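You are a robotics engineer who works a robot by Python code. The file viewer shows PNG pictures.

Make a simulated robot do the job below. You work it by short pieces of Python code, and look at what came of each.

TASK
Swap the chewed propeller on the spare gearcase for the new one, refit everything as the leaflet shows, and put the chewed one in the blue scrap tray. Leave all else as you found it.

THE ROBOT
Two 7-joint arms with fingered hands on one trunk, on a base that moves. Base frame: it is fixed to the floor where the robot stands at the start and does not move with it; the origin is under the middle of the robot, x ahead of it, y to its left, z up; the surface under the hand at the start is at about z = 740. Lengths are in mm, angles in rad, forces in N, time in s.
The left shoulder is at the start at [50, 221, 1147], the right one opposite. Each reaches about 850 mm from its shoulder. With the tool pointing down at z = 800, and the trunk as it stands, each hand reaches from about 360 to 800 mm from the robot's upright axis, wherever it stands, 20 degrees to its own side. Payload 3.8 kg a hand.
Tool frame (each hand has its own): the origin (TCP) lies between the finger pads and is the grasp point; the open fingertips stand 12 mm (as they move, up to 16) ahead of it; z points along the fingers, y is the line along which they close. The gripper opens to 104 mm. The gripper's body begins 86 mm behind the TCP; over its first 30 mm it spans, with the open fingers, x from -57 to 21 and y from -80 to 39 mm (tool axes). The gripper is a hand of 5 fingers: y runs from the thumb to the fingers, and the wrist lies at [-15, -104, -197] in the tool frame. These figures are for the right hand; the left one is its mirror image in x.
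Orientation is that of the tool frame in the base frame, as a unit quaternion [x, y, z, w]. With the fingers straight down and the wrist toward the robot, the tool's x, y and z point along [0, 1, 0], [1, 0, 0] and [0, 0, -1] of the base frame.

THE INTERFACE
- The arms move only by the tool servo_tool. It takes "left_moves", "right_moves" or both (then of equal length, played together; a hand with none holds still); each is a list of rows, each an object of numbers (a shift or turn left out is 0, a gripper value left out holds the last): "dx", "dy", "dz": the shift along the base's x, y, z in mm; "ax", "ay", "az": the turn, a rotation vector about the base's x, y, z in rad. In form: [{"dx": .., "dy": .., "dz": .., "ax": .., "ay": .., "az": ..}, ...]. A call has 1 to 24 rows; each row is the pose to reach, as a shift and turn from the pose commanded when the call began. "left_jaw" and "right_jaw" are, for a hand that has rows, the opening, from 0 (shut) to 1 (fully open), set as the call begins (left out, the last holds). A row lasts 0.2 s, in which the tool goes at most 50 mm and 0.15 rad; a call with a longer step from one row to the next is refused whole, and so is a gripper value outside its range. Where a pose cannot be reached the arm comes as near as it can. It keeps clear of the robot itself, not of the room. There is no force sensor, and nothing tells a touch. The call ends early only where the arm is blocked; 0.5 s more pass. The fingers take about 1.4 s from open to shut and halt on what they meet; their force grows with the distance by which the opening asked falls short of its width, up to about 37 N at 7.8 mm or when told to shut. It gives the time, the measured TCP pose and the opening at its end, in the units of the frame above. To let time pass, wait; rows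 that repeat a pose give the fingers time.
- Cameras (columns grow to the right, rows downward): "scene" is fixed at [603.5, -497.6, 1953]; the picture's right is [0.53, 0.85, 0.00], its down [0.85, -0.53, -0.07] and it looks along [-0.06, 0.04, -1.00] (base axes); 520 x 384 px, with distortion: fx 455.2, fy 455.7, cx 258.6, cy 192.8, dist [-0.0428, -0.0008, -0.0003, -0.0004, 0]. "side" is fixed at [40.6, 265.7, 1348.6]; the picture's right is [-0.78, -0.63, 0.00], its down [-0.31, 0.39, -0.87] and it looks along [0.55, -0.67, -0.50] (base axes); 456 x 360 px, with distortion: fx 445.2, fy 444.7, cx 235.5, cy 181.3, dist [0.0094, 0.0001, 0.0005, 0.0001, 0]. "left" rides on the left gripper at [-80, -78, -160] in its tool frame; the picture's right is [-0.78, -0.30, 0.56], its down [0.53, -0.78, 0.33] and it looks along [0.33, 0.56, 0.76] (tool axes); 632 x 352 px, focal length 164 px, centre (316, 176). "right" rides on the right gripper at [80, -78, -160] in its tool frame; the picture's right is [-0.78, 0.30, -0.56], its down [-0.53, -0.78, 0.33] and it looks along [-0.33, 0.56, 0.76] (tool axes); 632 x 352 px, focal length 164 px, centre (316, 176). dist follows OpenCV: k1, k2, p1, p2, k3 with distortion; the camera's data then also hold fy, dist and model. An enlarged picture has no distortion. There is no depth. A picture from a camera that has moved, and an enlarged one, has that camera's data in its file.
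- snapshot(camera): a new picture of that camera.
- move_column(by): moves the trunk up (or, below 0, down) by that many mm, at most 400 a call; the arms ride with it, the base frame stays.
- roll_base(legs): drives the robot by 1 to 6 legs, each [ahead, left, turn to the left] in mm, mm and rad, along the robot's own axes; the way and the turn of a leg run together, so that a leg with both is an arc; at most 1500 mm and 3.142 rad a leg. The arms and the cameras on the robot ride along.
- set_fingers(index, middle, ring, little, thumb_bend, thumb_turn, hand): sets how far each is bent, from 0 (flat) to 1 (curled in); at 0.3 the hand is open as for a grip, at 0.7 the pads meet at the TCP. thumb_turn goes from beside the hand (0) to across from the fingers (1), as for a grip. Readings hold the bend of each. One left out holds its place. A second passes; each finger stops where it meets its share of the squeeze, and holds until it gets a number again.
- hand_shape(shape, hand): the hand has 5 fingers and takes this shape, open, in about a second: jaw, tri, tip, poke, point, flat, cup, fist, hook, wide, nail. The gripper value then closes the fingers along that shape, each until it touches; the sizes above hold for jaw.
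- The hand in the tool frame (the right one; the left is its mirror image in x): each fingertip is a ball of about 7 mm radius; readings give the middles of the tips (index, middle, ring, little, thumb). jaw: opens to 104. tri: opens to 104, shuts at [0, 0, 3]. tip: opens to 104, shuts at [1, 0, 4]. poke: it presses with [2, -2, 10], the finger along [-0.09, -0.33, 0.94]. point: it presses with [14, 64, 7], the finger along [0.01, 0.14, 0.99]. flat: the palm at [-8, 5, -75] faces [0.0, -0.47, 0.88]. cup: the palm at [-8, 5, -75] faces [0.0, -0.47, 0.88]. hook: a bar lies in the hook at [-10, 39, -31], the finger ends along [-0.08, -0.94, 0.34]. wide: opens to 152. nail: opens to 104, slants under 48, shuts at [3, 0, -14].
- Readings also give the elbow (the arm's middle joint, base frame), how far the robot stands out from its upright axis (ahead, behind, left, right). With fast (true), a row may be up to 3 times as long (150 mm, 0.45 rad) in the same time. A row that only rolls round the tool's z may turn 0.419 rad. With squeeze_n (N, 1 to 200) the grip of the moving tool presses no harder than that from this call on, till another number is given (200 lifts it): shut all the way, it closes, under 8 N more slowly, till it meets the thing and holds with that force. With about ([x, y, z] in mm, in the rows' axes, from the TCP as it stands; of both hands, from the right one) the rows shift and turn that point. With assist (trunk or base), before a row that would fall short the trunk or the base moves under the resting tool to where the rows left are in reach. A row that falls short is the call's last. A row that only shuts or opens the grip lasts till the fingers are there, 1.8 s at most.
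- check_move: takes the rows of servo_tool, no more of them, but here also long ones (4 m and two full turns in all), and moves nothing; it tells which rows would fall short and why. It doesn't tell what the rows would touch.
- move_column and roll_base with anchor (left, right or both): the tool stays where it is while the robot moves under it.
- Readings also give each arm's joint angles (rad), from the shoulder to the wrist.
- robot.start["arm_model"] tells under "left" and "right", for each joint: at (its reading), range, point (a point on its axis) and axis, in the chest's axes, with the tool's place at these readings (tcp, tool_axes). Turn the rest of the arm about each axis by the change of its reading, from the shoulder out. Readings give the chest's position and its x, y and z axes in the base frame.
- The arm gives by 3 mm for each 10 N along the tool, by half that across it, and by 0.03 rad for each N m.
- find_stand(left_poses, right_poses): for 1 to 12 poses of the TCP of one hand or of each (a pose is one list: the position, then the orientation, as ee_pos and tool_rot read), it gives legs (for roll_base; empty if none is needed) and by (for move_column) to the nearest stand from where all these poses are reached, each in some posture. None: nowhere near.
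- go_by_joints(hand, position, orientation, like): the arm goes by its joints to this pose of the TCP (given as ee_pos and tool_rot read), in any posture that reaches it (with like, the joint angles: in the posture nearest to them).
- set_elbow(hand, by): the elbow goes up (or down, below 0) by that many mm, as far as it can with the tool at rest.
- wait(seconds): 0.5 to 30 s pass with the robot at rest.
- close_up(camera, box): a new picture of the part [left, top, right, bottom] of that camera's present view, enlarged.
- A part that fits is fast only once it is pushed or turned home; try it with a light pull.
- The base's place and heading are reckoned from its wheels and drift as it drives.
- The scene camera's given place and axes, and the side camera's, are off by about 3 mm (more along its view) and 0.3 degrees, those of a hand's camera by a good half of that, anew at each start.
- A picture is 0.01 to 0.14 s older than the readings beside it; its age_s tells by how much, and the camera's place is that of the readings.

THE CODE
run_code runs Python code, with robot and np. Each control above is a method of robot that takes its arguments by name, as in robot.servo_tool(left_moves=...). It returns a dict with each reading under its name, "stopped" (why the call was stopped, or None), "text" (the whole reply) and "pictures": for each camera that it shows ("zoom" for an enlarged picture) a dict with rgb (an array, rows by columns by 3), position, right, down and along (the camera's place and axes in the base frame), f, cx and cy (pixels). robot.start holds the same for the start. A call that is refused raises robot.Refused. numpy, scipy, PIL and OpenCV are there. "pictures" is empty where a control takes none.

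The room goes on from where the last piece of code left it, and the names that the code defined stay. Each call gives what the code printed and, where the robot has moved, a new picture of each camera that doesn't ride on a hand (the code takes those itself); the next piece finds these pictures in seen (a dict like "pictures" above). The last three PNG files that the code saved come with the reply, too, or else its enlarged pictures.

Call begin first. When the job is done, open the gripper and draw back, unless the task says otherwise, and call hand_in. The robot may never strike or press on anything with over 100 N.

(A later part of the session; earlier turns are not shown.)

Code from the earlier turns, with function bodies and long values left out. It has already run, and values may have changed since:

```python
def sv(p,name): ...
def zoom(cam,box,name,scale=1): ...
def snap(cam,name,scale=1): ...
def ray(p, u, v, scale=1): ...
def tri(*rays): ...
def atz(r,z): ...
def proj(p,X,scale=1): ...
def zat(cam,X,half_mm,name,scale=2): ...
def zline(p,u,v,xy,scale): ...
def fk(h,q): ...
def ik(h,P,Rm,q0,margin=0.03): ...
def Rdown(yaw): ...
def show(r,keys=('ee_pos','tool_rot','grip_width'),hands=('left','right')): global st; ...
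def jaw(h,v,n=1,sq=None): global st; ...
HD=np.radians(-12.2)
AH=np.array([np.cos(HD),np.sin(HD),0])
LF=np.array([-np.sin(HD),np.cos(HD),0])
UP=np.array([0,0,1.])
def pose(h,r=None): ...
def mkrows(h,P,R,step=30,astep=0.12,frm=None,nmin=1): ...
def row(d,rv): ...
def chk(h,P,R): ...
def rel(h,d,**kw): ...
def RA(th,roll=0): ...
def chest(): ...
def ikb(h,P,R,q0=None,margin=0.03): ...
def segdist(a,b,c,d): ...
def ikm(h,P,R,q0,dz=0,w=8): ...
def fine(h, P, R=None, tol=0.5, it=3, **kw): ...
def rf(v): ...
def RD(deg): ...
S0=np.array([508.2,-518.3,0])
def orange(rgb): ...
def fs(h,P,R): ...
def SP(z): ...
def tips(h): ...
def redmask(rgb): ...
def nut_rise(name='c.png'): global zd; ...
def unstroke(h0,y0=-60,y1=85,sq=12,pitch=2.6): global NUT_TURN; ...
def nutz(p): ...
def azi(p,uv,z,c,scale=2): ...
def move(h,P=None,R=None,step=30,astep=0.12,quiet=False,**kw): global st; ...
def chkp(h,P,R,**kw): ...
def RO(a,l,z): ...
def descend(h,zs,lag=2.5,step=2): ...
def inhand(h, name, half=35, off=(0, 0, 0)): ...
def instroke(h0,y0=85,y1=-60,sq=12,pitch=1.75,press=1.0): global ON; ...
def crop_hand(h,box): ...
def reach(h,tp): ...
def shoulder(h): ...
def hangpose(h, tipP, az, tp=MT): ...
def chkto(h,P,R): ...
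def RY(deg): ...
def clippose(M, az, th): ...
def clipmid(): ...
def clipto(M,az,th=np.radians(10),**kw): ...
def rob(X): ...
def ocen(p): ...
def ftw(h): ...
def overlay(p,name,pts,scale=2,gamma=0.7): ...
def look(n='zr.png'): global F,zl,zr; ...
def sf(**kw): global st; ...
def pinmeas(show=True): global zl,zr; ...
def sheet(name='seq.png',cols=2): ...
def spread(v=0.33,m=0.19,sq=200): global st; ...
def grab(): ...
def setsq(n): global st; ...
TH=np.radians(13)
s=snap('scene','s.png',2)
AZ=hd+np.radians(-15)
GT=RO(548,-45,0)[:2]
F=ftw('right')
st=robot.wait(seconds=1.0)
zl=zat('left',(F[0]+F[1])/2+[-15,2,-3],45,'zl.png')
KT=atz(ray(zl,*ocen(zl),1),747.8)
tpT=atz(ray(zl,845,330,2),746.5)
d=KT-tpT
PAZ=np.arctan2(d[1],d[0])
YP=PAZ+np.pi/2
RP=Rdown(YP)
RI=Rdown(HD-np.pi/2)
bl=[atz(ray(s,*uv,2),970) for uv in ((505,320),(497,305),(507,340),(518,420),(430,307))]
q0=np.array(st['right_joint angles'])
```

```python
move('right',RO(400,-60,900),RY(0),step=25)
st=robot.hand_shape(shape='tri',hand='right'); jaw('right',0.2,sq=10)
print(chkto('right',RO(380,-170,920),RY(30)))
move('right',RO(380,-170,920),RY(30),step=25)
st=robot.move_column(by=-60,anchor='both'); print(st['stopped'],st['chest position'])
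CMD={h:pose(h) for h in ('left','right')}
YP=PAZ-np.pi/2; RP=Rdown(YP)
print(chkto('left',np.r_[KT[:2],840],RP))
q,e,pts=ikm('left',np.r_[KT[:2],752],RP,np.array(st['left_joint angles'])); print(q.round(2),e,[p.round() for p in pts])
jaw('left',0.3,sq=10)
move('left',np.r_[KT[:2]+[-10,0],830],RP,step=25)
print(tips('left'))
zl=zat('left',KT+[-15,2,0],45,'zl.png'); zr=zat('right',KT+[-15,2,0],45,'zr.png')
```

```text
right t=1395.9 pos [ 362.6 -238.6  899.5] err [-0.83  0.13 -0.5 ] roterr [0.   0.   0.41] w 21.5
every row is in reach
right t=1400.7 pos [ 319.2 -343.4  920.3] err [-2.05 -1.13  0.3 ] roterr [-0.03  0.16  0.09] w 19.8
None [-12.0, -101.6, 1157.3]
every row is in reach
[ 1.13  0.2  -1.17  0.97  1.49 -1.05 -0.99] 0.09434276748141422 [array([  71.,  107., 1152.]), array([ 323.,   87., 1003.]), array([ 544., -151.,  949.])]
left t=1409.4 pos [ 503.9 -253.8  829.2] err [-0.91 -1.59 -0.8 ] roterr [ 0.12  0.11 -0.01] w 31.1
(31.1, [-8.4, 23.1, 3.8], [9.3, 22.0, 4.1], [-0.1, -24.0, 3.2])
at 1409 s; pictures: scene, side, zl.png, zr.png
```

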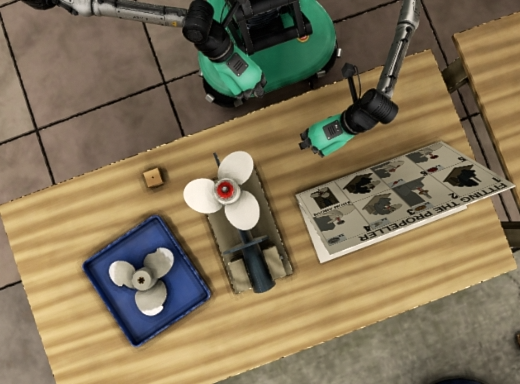

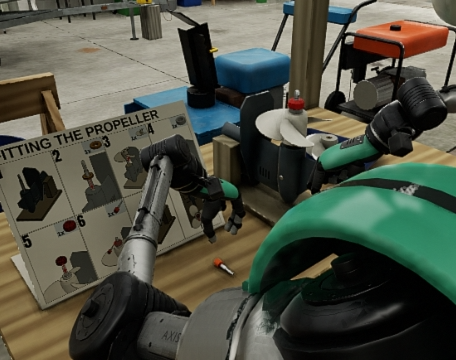

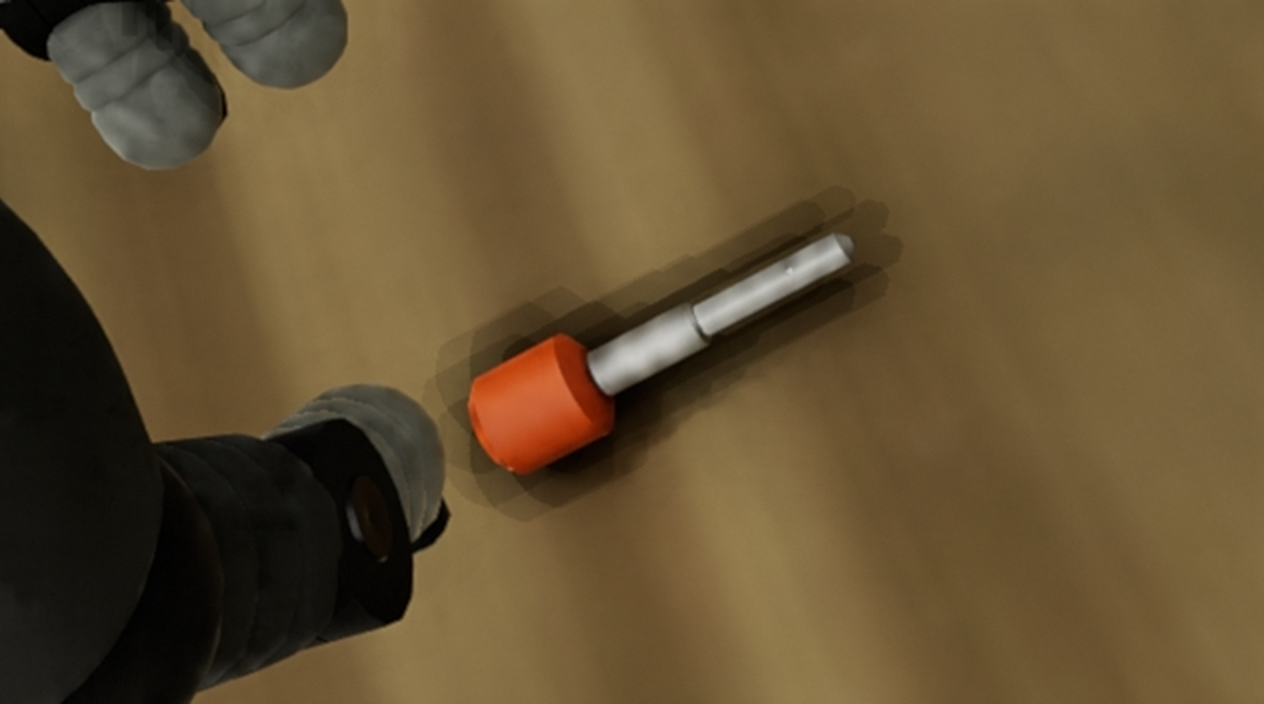

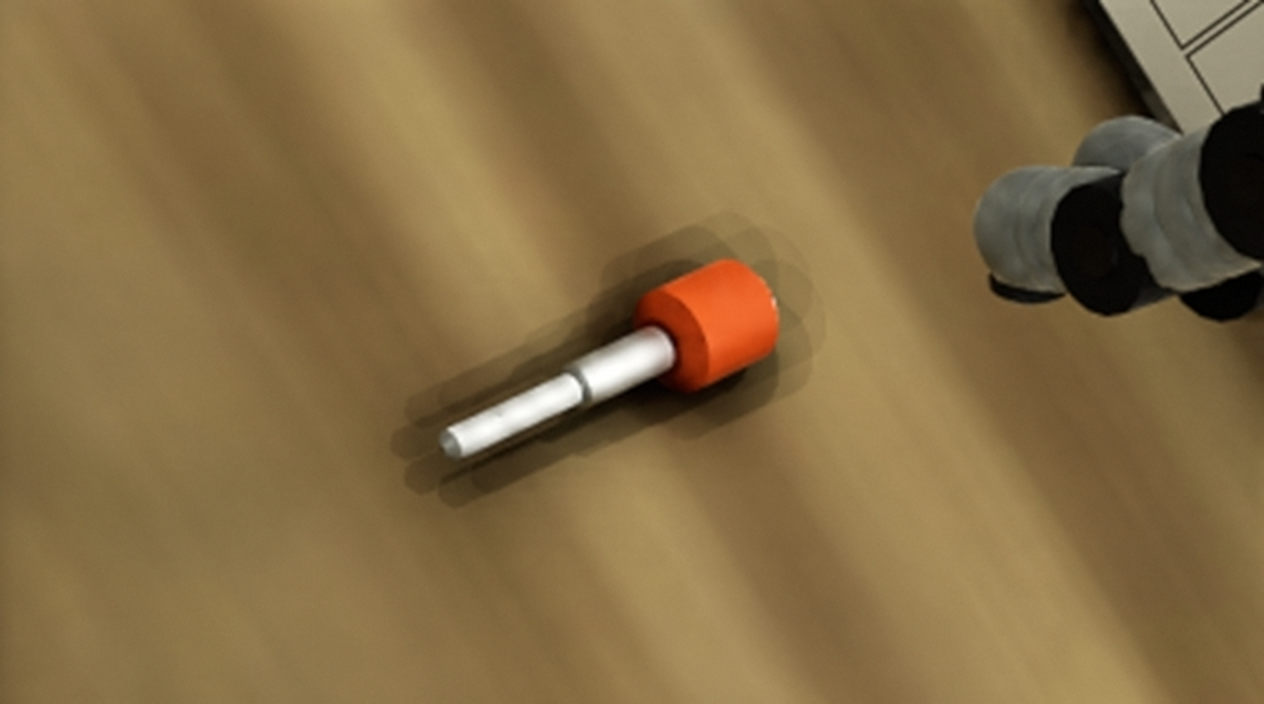

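```python
cl,cr=ocen(zl),ocen(zr)
kc=tri(ray(zl,*cl,1),ray(zr,*cr,1)); tp=tri(ray(zl,850,243,2),ray(zr,448,445,2)); print(kc,tp)
KT=atz(ray(zl,*cl,1),747.8); tpT=atz(ray(zl,850,243,2),747.8+tp[0][2]-kc[0][2]); d=KT-tpT; PAZ=np.arctan2(d[1],d[0]); print(KT,tpT,np.degrees(PAZ))
YP=PAZ-np.pi/2; RP=Rdown(YP)
move('left',np.r_[KT[:2],775],RP,step=10)
descend('left',[762,757,754.5],lag=3,step=2)
p,Rm=pose('left'); FL=ftw('left')
zl=zat('left',KT+[-10,2,0],35,'zl.png'); zr=zat('right',KT+[-10,2,3],40,'zr.png')
print('knob in tool',Rm.T@(atz(ray(zl,*ocen(zl),1),747.8)-p), Rm.T@(KT-p))
```

```text
(array([ 515.57, -253.09,  744.71]), [0.2, 0.2]) (array([ 469.26, -246.22,  745.02]), [0.36, 0.36])
[ 514.42 -251.83  747.8 ] [ 468.61 -244.9   748.11] -8.604728760304194
left t=1411.2 pos [ 514.3 -253.7  774.5] err [-0.12 -1.87 -0.5 ] roterr [0.36 0.2  0.  ] w 31.1
762 [ 514.7 -252.3  761.1] lag -0.9 (31.1, [-8.4, 23.1, 3.8], [9.3, 22.0, 4.1], [-0.1, -24.0, 3.2])
757 [ 514.4 -253.2  757.4] lag 0.4 (31.1, [-8.4, 23.1, 3.8], [9.3, 22.0, 4.1], [-0.1, -24.0, 3.2])
754.5 [ 515.  -251.4  753.3] lag -1.2 (31.1, [-8.4, 23.1, 3.8], [9.3, 22.0, 4.1], [-0.1, -24.0, 3.2])
knob in tool [-0.21  0.05  5.5 ] [-0.49  0.54  5.5 ]
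at 1415 s; pictures: scene, side, zl.png, zr.png
```

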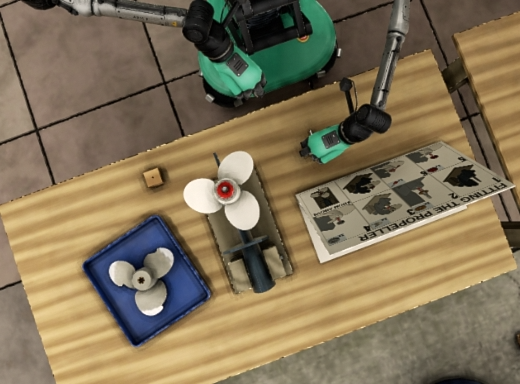

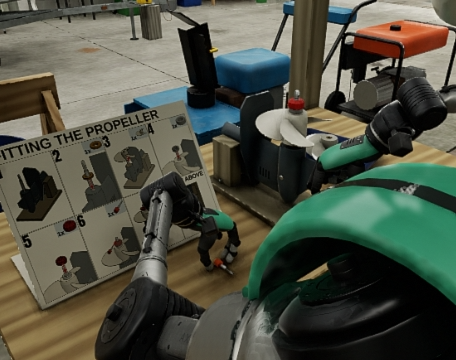

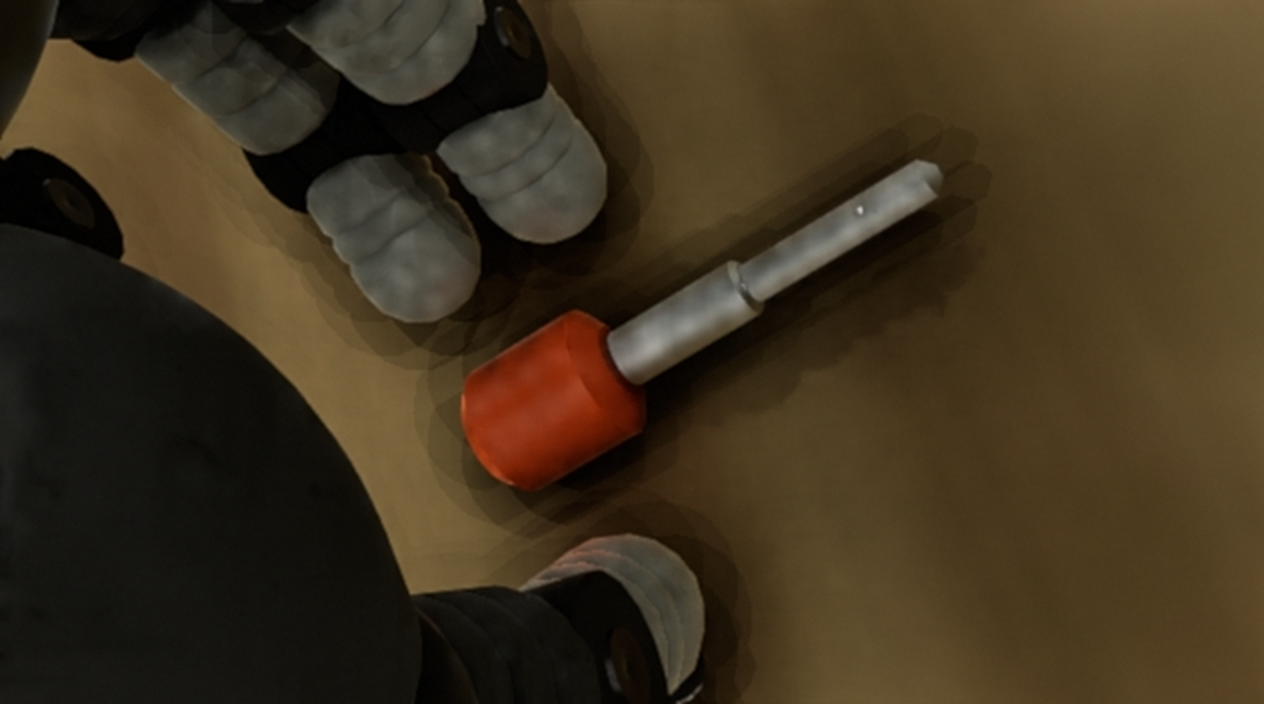

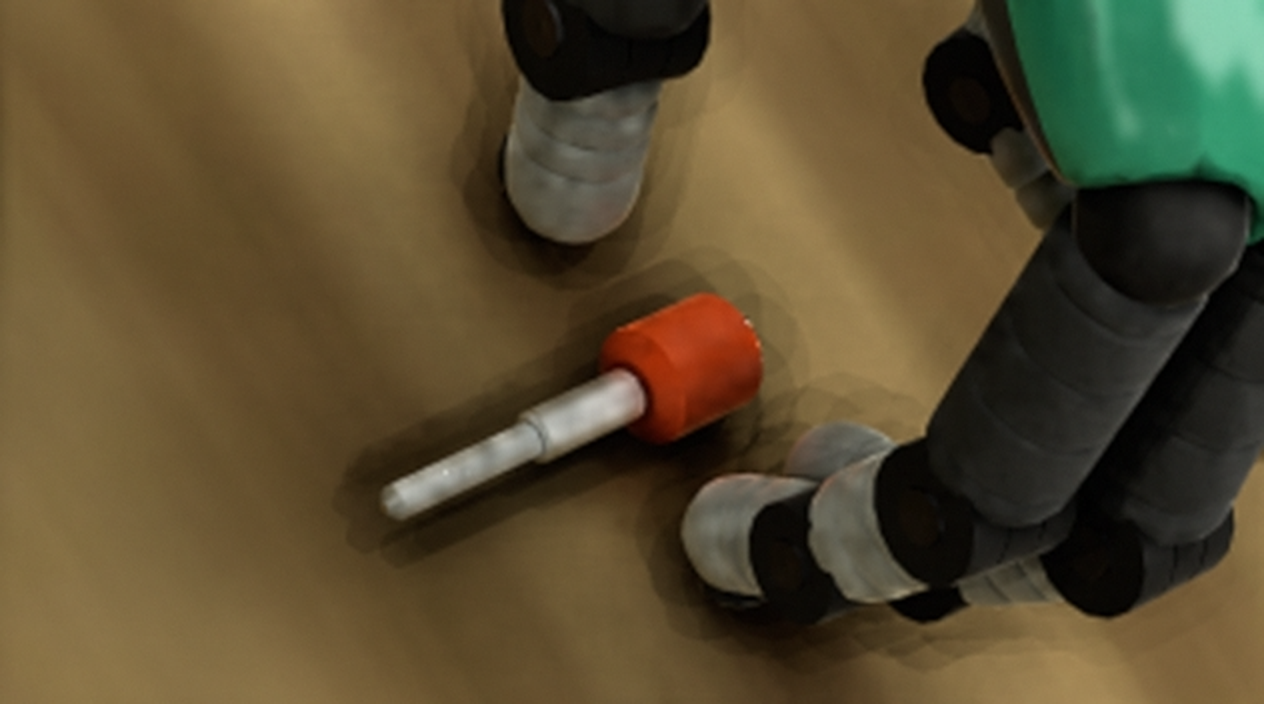

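```python
FL=ftw('left')
pts=[(FL[0],7,'cyan'),(FL[1],7,'yellow'),(FL[4],7,'magenta'),(KT,6.75,'white')]
overlay(zl,'zl.png',pts); overlay(zr,'zr.png',pts)
descend('left',[753,752,751,750,749,748],lag=1.6,step=1)
```

```text
753 [ 514.4 -250.8  752.1] lag -0.9 (31.1, [-8.4, 23.1, 3.8], [9.3, 22.0, 4.1], [-0.1, -24.0, 3.2])
752 [ 514.4 -251.   752. ] lag 0.0 (31.1, [-8.4, 23.1, 3.8], [9.3, 22.0, 4.1], [-0.1, -24.0, 3.2])
751 [ 514.5 -251.2  751.9] lag 0.9 (31.1, [-7.4, 22.3, 4.2], [9.3, 22.0, 4.1], [-0.1, -24.0, 3.2])
750 [ 514.2 -253.6  752.3] lag 2.3 (31.1, [-9.3, 22.3, 3.3], [9.3, 22.0, 4.1], [-0.1, -24.0, 3.2])
at 1417 s; pictures: scene, side, zl.png, zr.png
```

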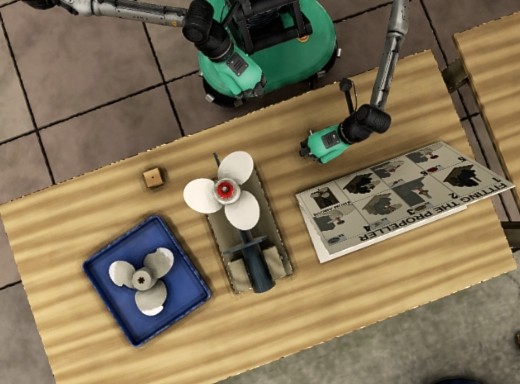

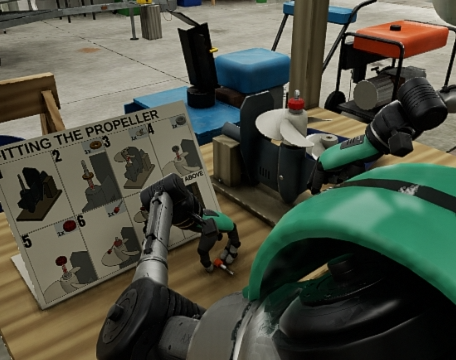

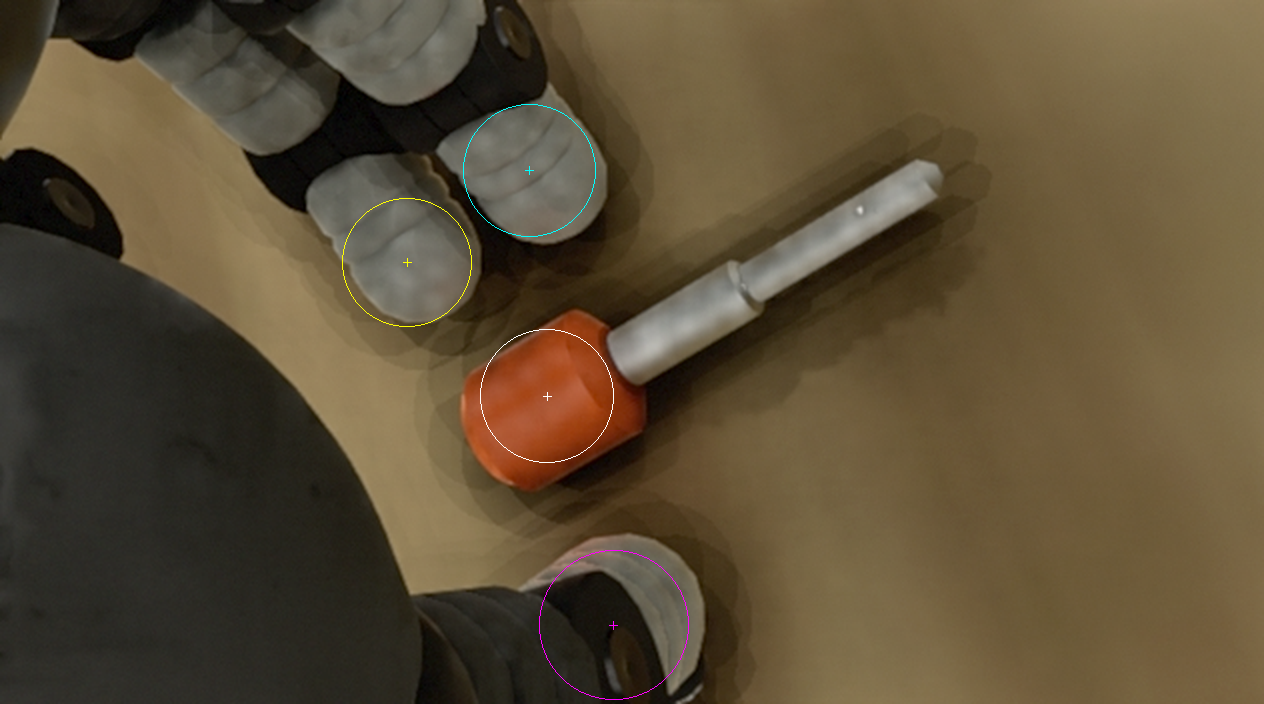

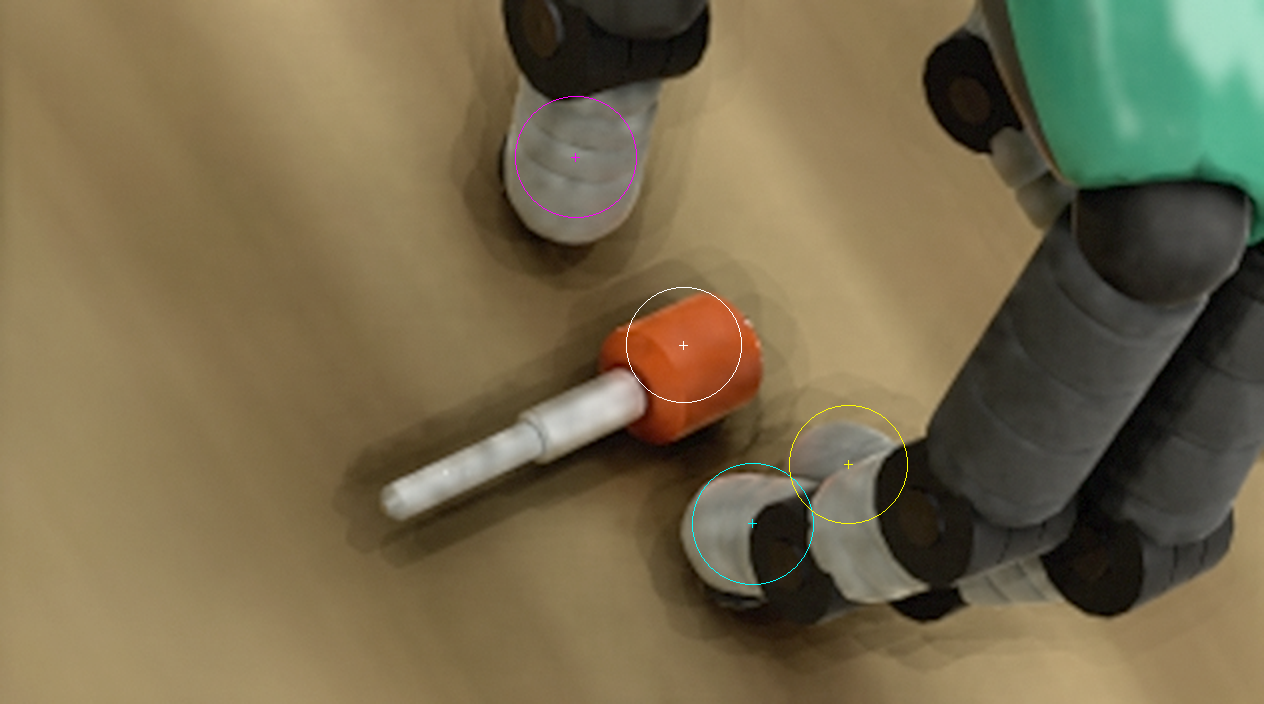

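```python
move('left',np.r_[KT[:2]+[0.3,0.3],752.5],RP,step=1)
jaw('left',0.0,sq=4); print(tips('left')); st=robot.wait(seconds=1.5); print(tips('left'))
ims=[]
pl=robot.snapshot(camera='left')['pictures']['left']; p,Rm=pose('left'); c=proj(pl,p+Rm@[-14,0,4]); LB=[int(c[0]-45),int(c[1]-25),int(c[0]+45),int(c[1]+25)]
def grab():
    p=robot.close_up(camera='left',box=LB)['pictures']['zoom']; ims.append(p['rgb'])
    print(st['t'],tips('left'),np.round(ocen(p) or (0,0),1)); return p
grab()
move('left',np.r_[KT[:2],768],RP,step=3); grab()
st=robot.wait(seconds=10); grab()
st=robot.wait(seconds=20); zl=grab()
sheet(); zr=zat('right',KT+[-10,2,18],40,'zr.png')
```

```text
left t=1417.6 pos [ 515.4 -252.2  752.4] err [ 0.68 -0.67 -0.1 ] roterr [0.36 0.2  0.12] w 31.3
(7.9, [-7.7, 10.5, 3.9], [8.2, 11.1, 4.6], [0.0, -12.9, 2.8])
(7.9, [-7.7, 10.5, 3.9], [8.2, 11.1, 4.6], [0.0, -12.9, 2.8])
1420.9 (7.9, [-7.7, 10.5, 3.9], [8.2, 11.1, 4.6], [0.0, -12.9, 2.8]) [251.6 230.9]
left t=1422.4 pos [ 514.6 -252.5  766.6] err [ 0.18 -0.67 -1.4 ] roterr [0.36 0.2  0.12] w 7.8
1422.4 (7.8, [-7.7, 10.5, 3.9], [8.2, 11.1, 4.6], [0.0, -12.9, 2.8]) [254.9 231. ]
1432.4 (7.8, [-7.7, 10.5, 3.9], [8.2, 11.1, 4.6], [0.0, -12.9, 2.8]) [255.  230.9]
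1452.4 (8.5, [-7.7, 10.5, 3.9], [9.5, 11.2, 3.9], [0.0, -12.9, 2.8]) [252.6 231.9]
at 1452 s; pictures: scene, side, seq.png, zr.png
```

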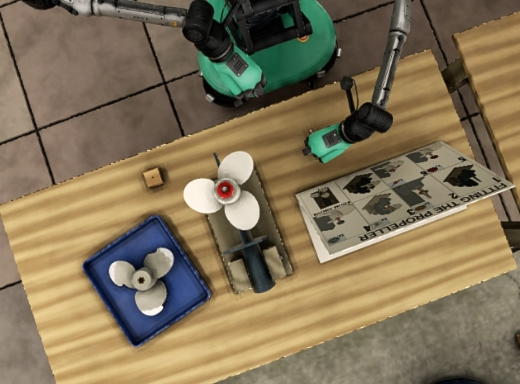

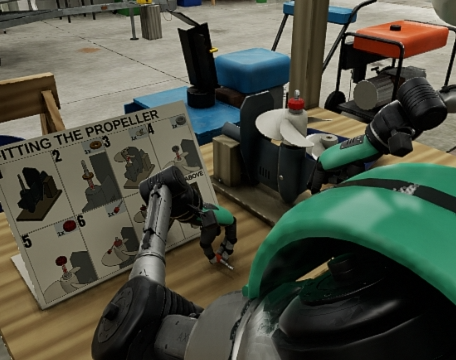

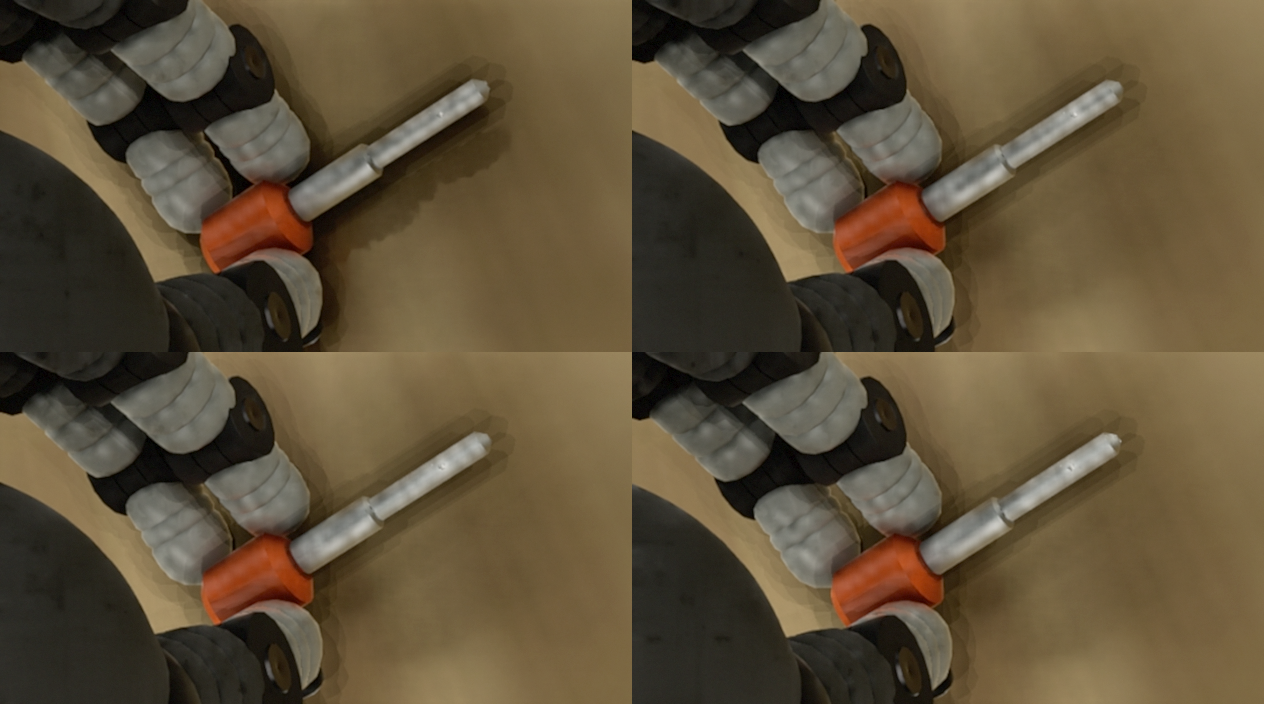

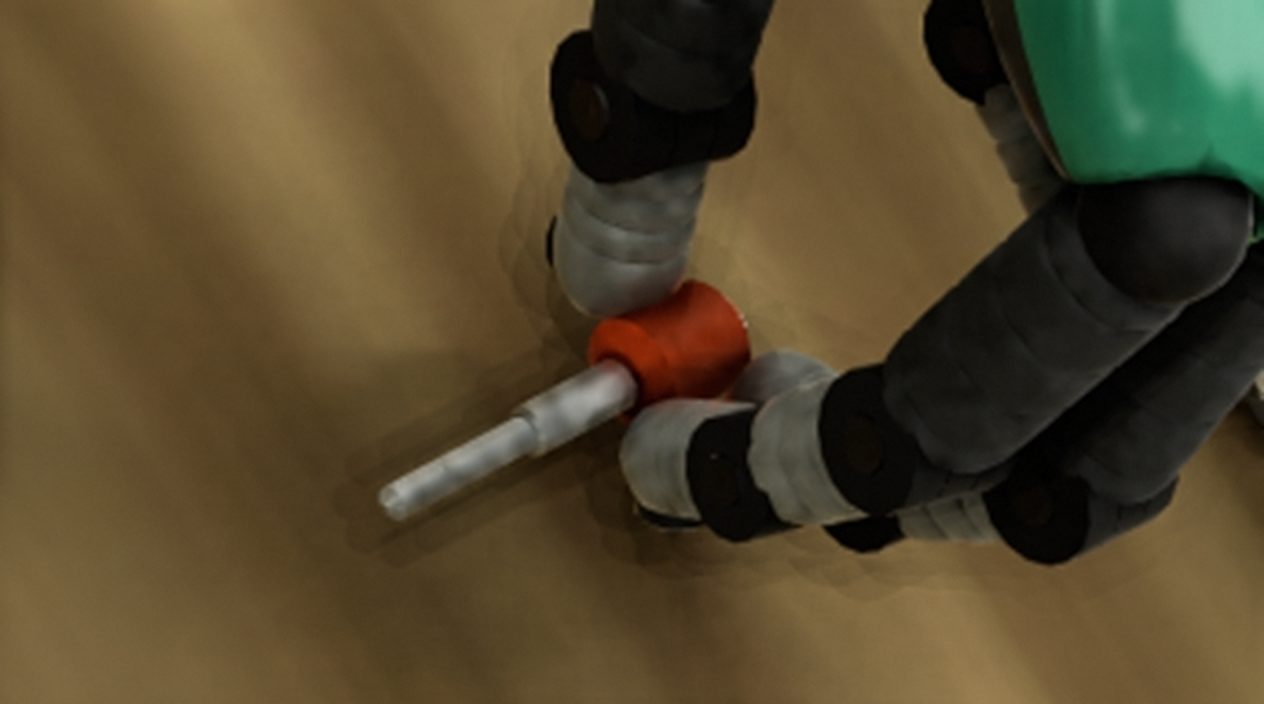

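```python
ims=[]; grab()
for k in range(3):
    st=robot.wait(seconds=20); zl=grab()
sheet()
RI=Rdown(HD+np.pi/2); print(-RI[:,0],AH)
c,Rc=chest(); print(c,st['trunk travel left (down, up)'])
hd=st['robot x, y, heading'][2]
for a_,l_ in ((520,200),(520,300),(560,250),(480,250),(560,350)):
  for dz in (150,210):
    P_=RO(a_+55,l_,1043)   # chest moves back about 55 mm as it rises
    q,e,pts=ikm('left',P_,Rdown(hd+np.pi/2),np.array([1.3,0.8,-1.0,1.0,0.5,-1.3,1.8]),dz=dz); print(a_,l_,dz,q.round(2),round(e,1),[rob(p).round() for p in pts[1:]])
```

```text
1452.4 (8.5, [-7.7, 10.5, 3.9], [9.5, 11.2, 3.9], [0.0, -12.9, 2.8]) [252.6 231.9]
1472.4 (9.2, [-8.5, 10.9, 3.8], [9.5, 11.2, 3.9], [0.0, -12.9, 2.8]) [252.  231.8]
1492.4 (9.2, [-8.5, 10.9, 3.8], [9.5, 11.2, 3.9], [0.0, -12.9, 2.8]) [252. 231.]
1512.4 (9.2, [-8.5, 10.9, 3.8], [9.5, 11.2, 3.9], [0.0, -12.9, 2.8]) [252.1 231.7]
[ 0.98 -0.21 -0.  ] [ 0.98 -0.21  0.  ]
[  -9.6 -101.3 1156.9] [-230.0, 227.0]
520 200 150 [ 1.86  0.39 -1.99  1.28  1.39 -1.75  2.42] 0.3 [array([ 324.,  306., 1332.]), array([ 560.,   96., 1240.])]
520 200 210 [ 1.68  0.38 -1.91  1.22  1.24 -1.73  2.43] 0.3 [array([ 326.,  303., 1345.]), array([ 560.,   96., 1240.])]
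520 300 150 [ 1.81  0.65 -1.91  1.36  1.22 -1.74  2.27] 0.3 [array([ 294.,  374., 1318.]), array([ 560.,  196., 1240.])]
520 300 210 [ 1.63  0.63 -1.81  1.3   1.09 -1.7   2.29] 0.2 [array([ 296.,  369., 1335.]), array([ 560.,  196., 1240.])]
560 250 150 [ 1.77  0.41 -1.89  1.08  1.25 -1.73  2.22] 0.2 [array([ 324.,  311., 1310.]), array([ 600.,  146., 1240.])]
560 250 210 [ 1.6   0.39 -1.78  1.    1.1  -1.69  2.22] 0.2 [array([ 324.,  304., 1325.]), array([ 600.,  146., 1240.])]
480 250 150 [ 1.9   0.61 -2.01  1.55  1.34 -1.76  2.47] 0.3 [array([ 296.,  367., 1338.]), array([ 520.,  146., 1240.])]
480 250 210 [ 1.71  0.61 -1.92  1.49  1.2  -1.73  2.49] 0.3 [array([ 300.,  364., 1352.]), array([ 520.,  146., 1240.])]
560 350 150 [ 1.72  0.62 -1.79  1.11  1.1  -1.69  2.06] 0.2 [array([ 299.,  366., 1298.]), array([ 600.,  246., 1240.])]
560 350 210 [ 1.54  0.59 -1.67  1.03  0.98 -1.64  2.07] 0.2 [array([ 300.,  358., 1317.]), array([ 600.,  246., 1240.])]
at 1512 s; pictures: scene, side, seq.png
```

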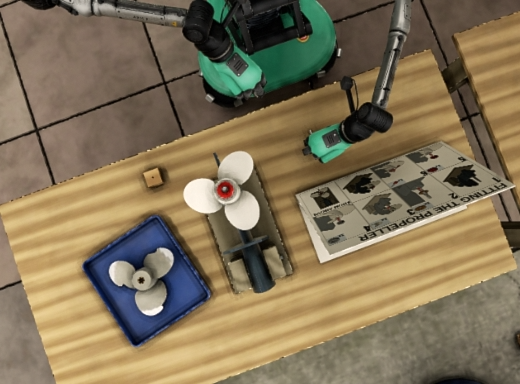

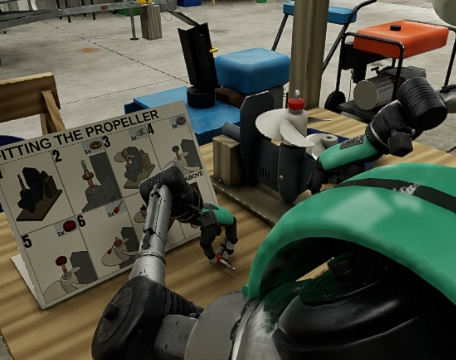

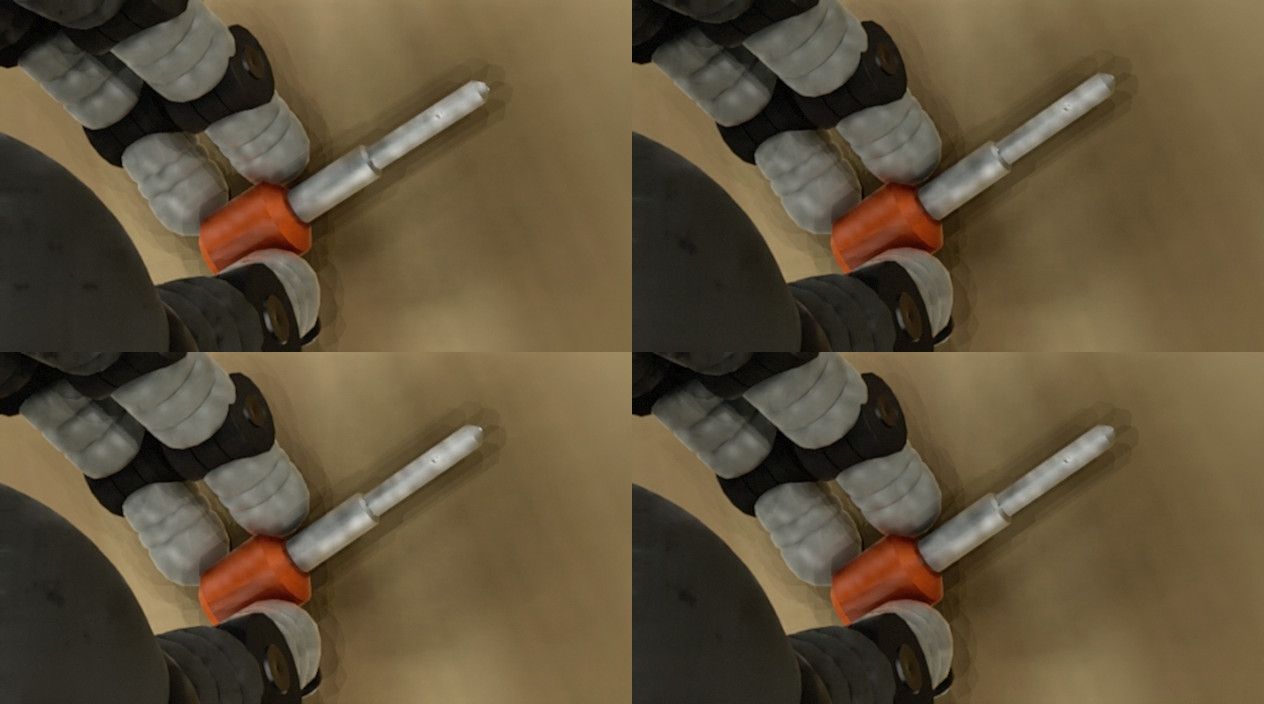

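```python
print(chkto('right',RO(370,-380,930),RY(30)))
move('right',RO(360,-200,930),RY(30),step=30); move('right',RO(350,-380,930),RY(30),step=30)
move('left',RO(520,10,905),RP,step=20)
st=robot.move_column(by=185); print(st['stopped'],st['chest position'],st['trunk travel left (down, up)'],tips('left'))
CMD={h:pose(h) for h in ('left','right')}
print(rob(pose('left')[0]),rob(pose('right')[0]),st['left_joint angles'])
print(chkto('left',RO(510,90,1090),RY(0)))
ims=[]; grab(); sheet(cols=1)
```

```text
every row is in reach
!! None ['right hand out of reach, approached as far as the arm can: row 1 (row 1: joint 4 at its end (1 is at the shoulder); short by 10.0 mm and 0.0 rad)']
right t=1513.0 pos [ 314.4 -350.8  923. ] err [18.89 16.72 -7.  ] roterr [-0.03  0.16 -0.  ] w 19.8
right t=1515.1 pos [ 251.3 -540.8  931.9] err [2.57 0.82 1.9 ] roterr [0.27 0.37 0.09] w 19.8
left t=1517.1 pos [ 494.6 -195.6  905.3] err [-0.65 -0.71  0.3 ] roterr [0.36 0.2  0.12] w 9.2
None [-47.1, -94.9, 1344.8] [-415.0, 42.0] (9.2, [-8.5, 10.9, 3.8], [9.5, 11.2, 3.9], [0.0, -12.9, 2.8])
[ 519.8    8.1 1086.5] [ 352.8 -379.1 1113.3] [0.956, 0.25, -0.705, 1.271, 1.243, -1.494, -0.855]
every row is in reach
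1520.0 (9.2, [-8.5, 10.9, 3.8], [9.5, 11.2, 3.9], [0.0, -12.9, 2.8]) [250.7 230.6]
at 1520 s; pictures: scene, side, seq.png
```

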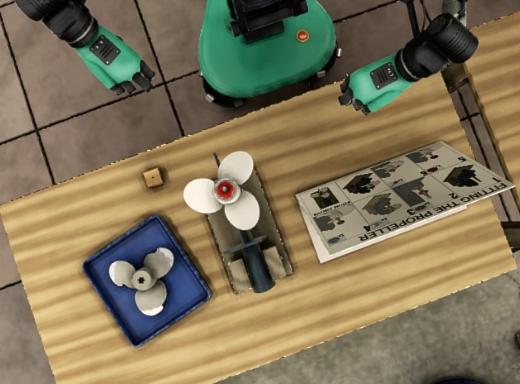

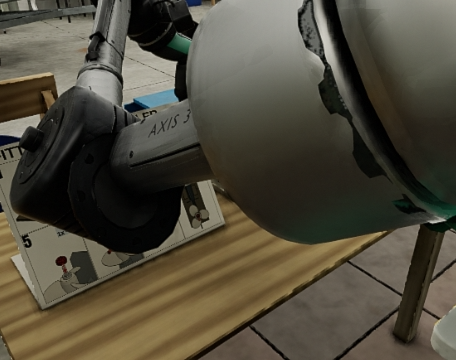

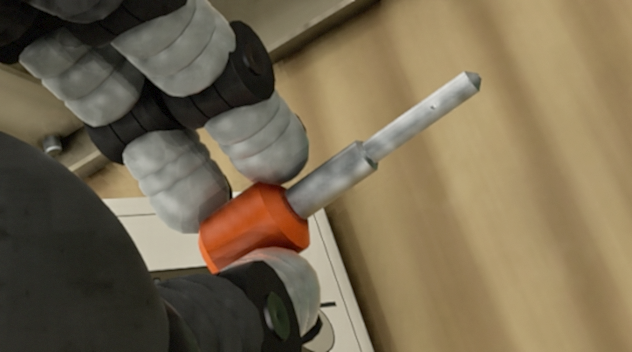

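```python
st=robot.roll_base(legs=[[0,-230,0]],anchor='left'); print(st['stopped'],st['robot x, y, heading'])
CMD={h:pose(h) for h in ('left','right')}
print(rob(pose('left')[0]),st['left_joint angles'])
ok=move('left',RO(510,250,1090),RY(0),step=20,astep=0.1); print(st['left_joint angles'])
print(chkto('left',RO(490,250,1090),RY(90)))
if ok: ok=move('left',RO(490,250,1090),RY(90),step=20,astep=0.1); print(st['left_joint angles'],tips('left'))
print(rob(np.r_[S0[:2],1038]))
ims=[]; grab(); sheet(cols=1)
```

```text
None [-68.3, -329.4, -0.197]
[ 523.2  241.3 1088.9] [0.874, 0.625, -0.485, 1.244, 1.438, -1.684, -1.199]
left t=1528.7 pos [ 482.2 -183.7 1090.1] err [1.43 0.36 0.1 ] roterr [-0.34 -0.13 -0.07] w 9.5
[0.489, 0.747, -0.375, 1.941, 0.607, -1.457, 0.524]
every row is in reach
left t=1532.5 pos [ 462.4 -179.1 1089.8] err [ 1.35  0.94 -0.2 ] roterr [ 0.19 -0.36 -0.19] w 7.4
[1.433, 0.698, -1.546, 1.618, 1.035, -2.011, 2.407] (7.4, [-8.5, 10.9, 3.8], [9.5, 11.2, 3.9], [-0.6, -11.7, 2.4])
[ 602.4  -72.5 1038. ]
1532.5 (7.4, [-8.5, 10.9, 3.8], [9.5, 11.2, 3.9], [-0.6, -11.7, 2.4]) [253.6 231.1]
at 1532 s; pictures: scene, side, seq.png
```

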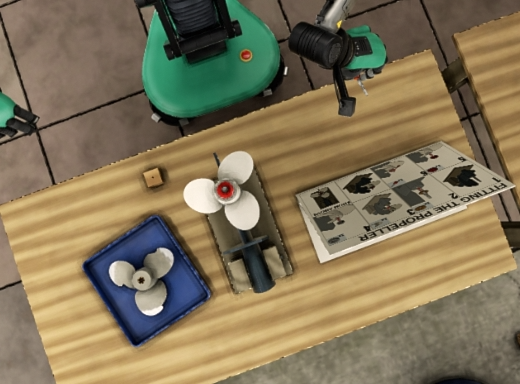

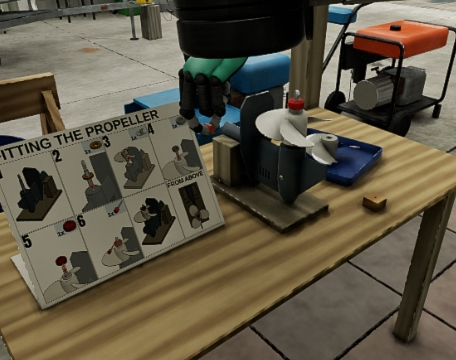

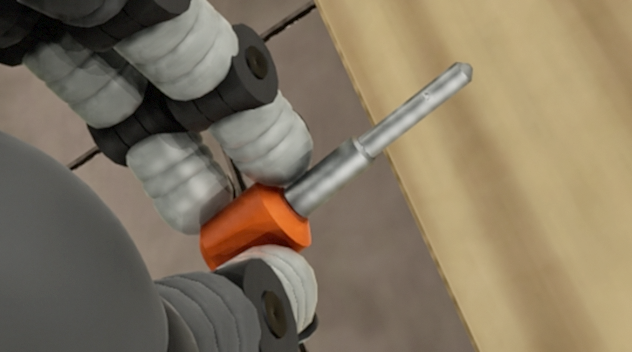

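```python
st=robot.set_elbow(hand='left',by=90); print(st['stopped'],st['left_joint angles'],rob(st['left_elbow']))
st=robot.roll_base(legs=[[15,-345,0]]); print(st['stopped'],st['robot x, y, heading'])
CMD={h:pose(h) for h in ('left','right')}
H0=np.r_[S0[:2],1038.]; print(rob(H0),rob(pose('left')[0]))
RR=RD(45); C=H0+250*(-0.643*AH-0.766*LF)+100*UP; PR=C-RR@np.array([80,-78,-160]); print(rob(PR))
print(chkto('right',RO(400,-120,1060),RR))
s=snap('scene','s.png',2)
ims=[]; grab(); sheet(cols=1)
```

```text
None [1.88, 0.597, -2.136, 1.613, 1.435, -1.698, 2.52] [ 261.5  367.3 1405.1]
None [-120.1, -671.1, -0.196]
[ 586.5  272.2 1038. ] [ 490.1  247.8 1089.8]
[534.2  80.2 978. ]
every row is in reach
1536.8 (6.6, [-8.5, 10.9, 3.8], [9.5, 11.2, 3.9], [-0.6, -11.7, 2.4]) [256.  229.7]
at 1537 s; pictures: scene, side, s.png, seq.png
```

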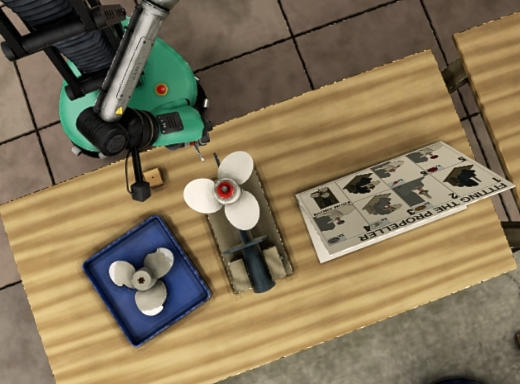

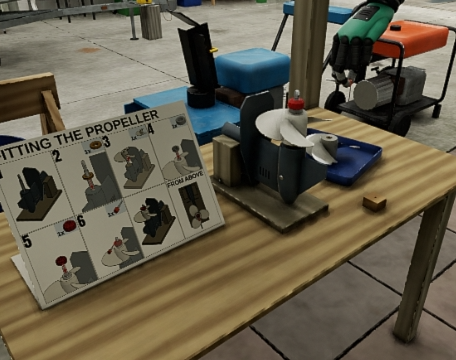

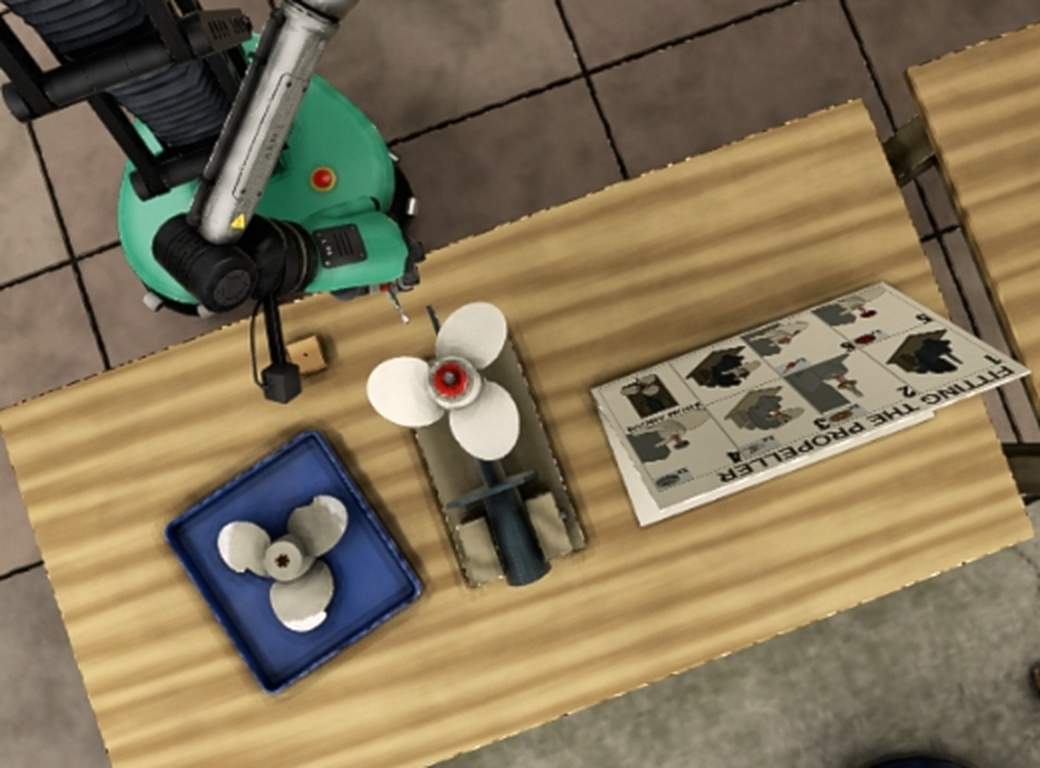

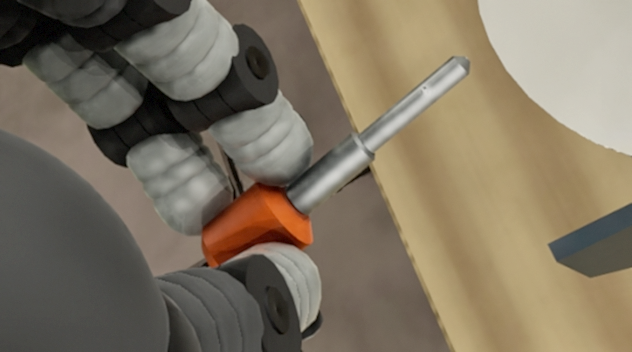

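```python
p,Rm=pose('left')
z1_=zat('scene',p+Rm@[-15,0,4],45,'z1.png'); z2_=zat('side',p+Rm@[-15,0,4],45,'z2.png')
zl=robot.close_up(camera='left',box=LB)['pictures']['zoom']
FL=ftw('left'); overlay(zl,'zl.png',[(FL[0],7,'cyan'),(FL[1],7,'yellow'),(FL[4],7,'magenta')])
```

```text
at 1537 s; pictures: z1.png, z2.png, zl.png
```

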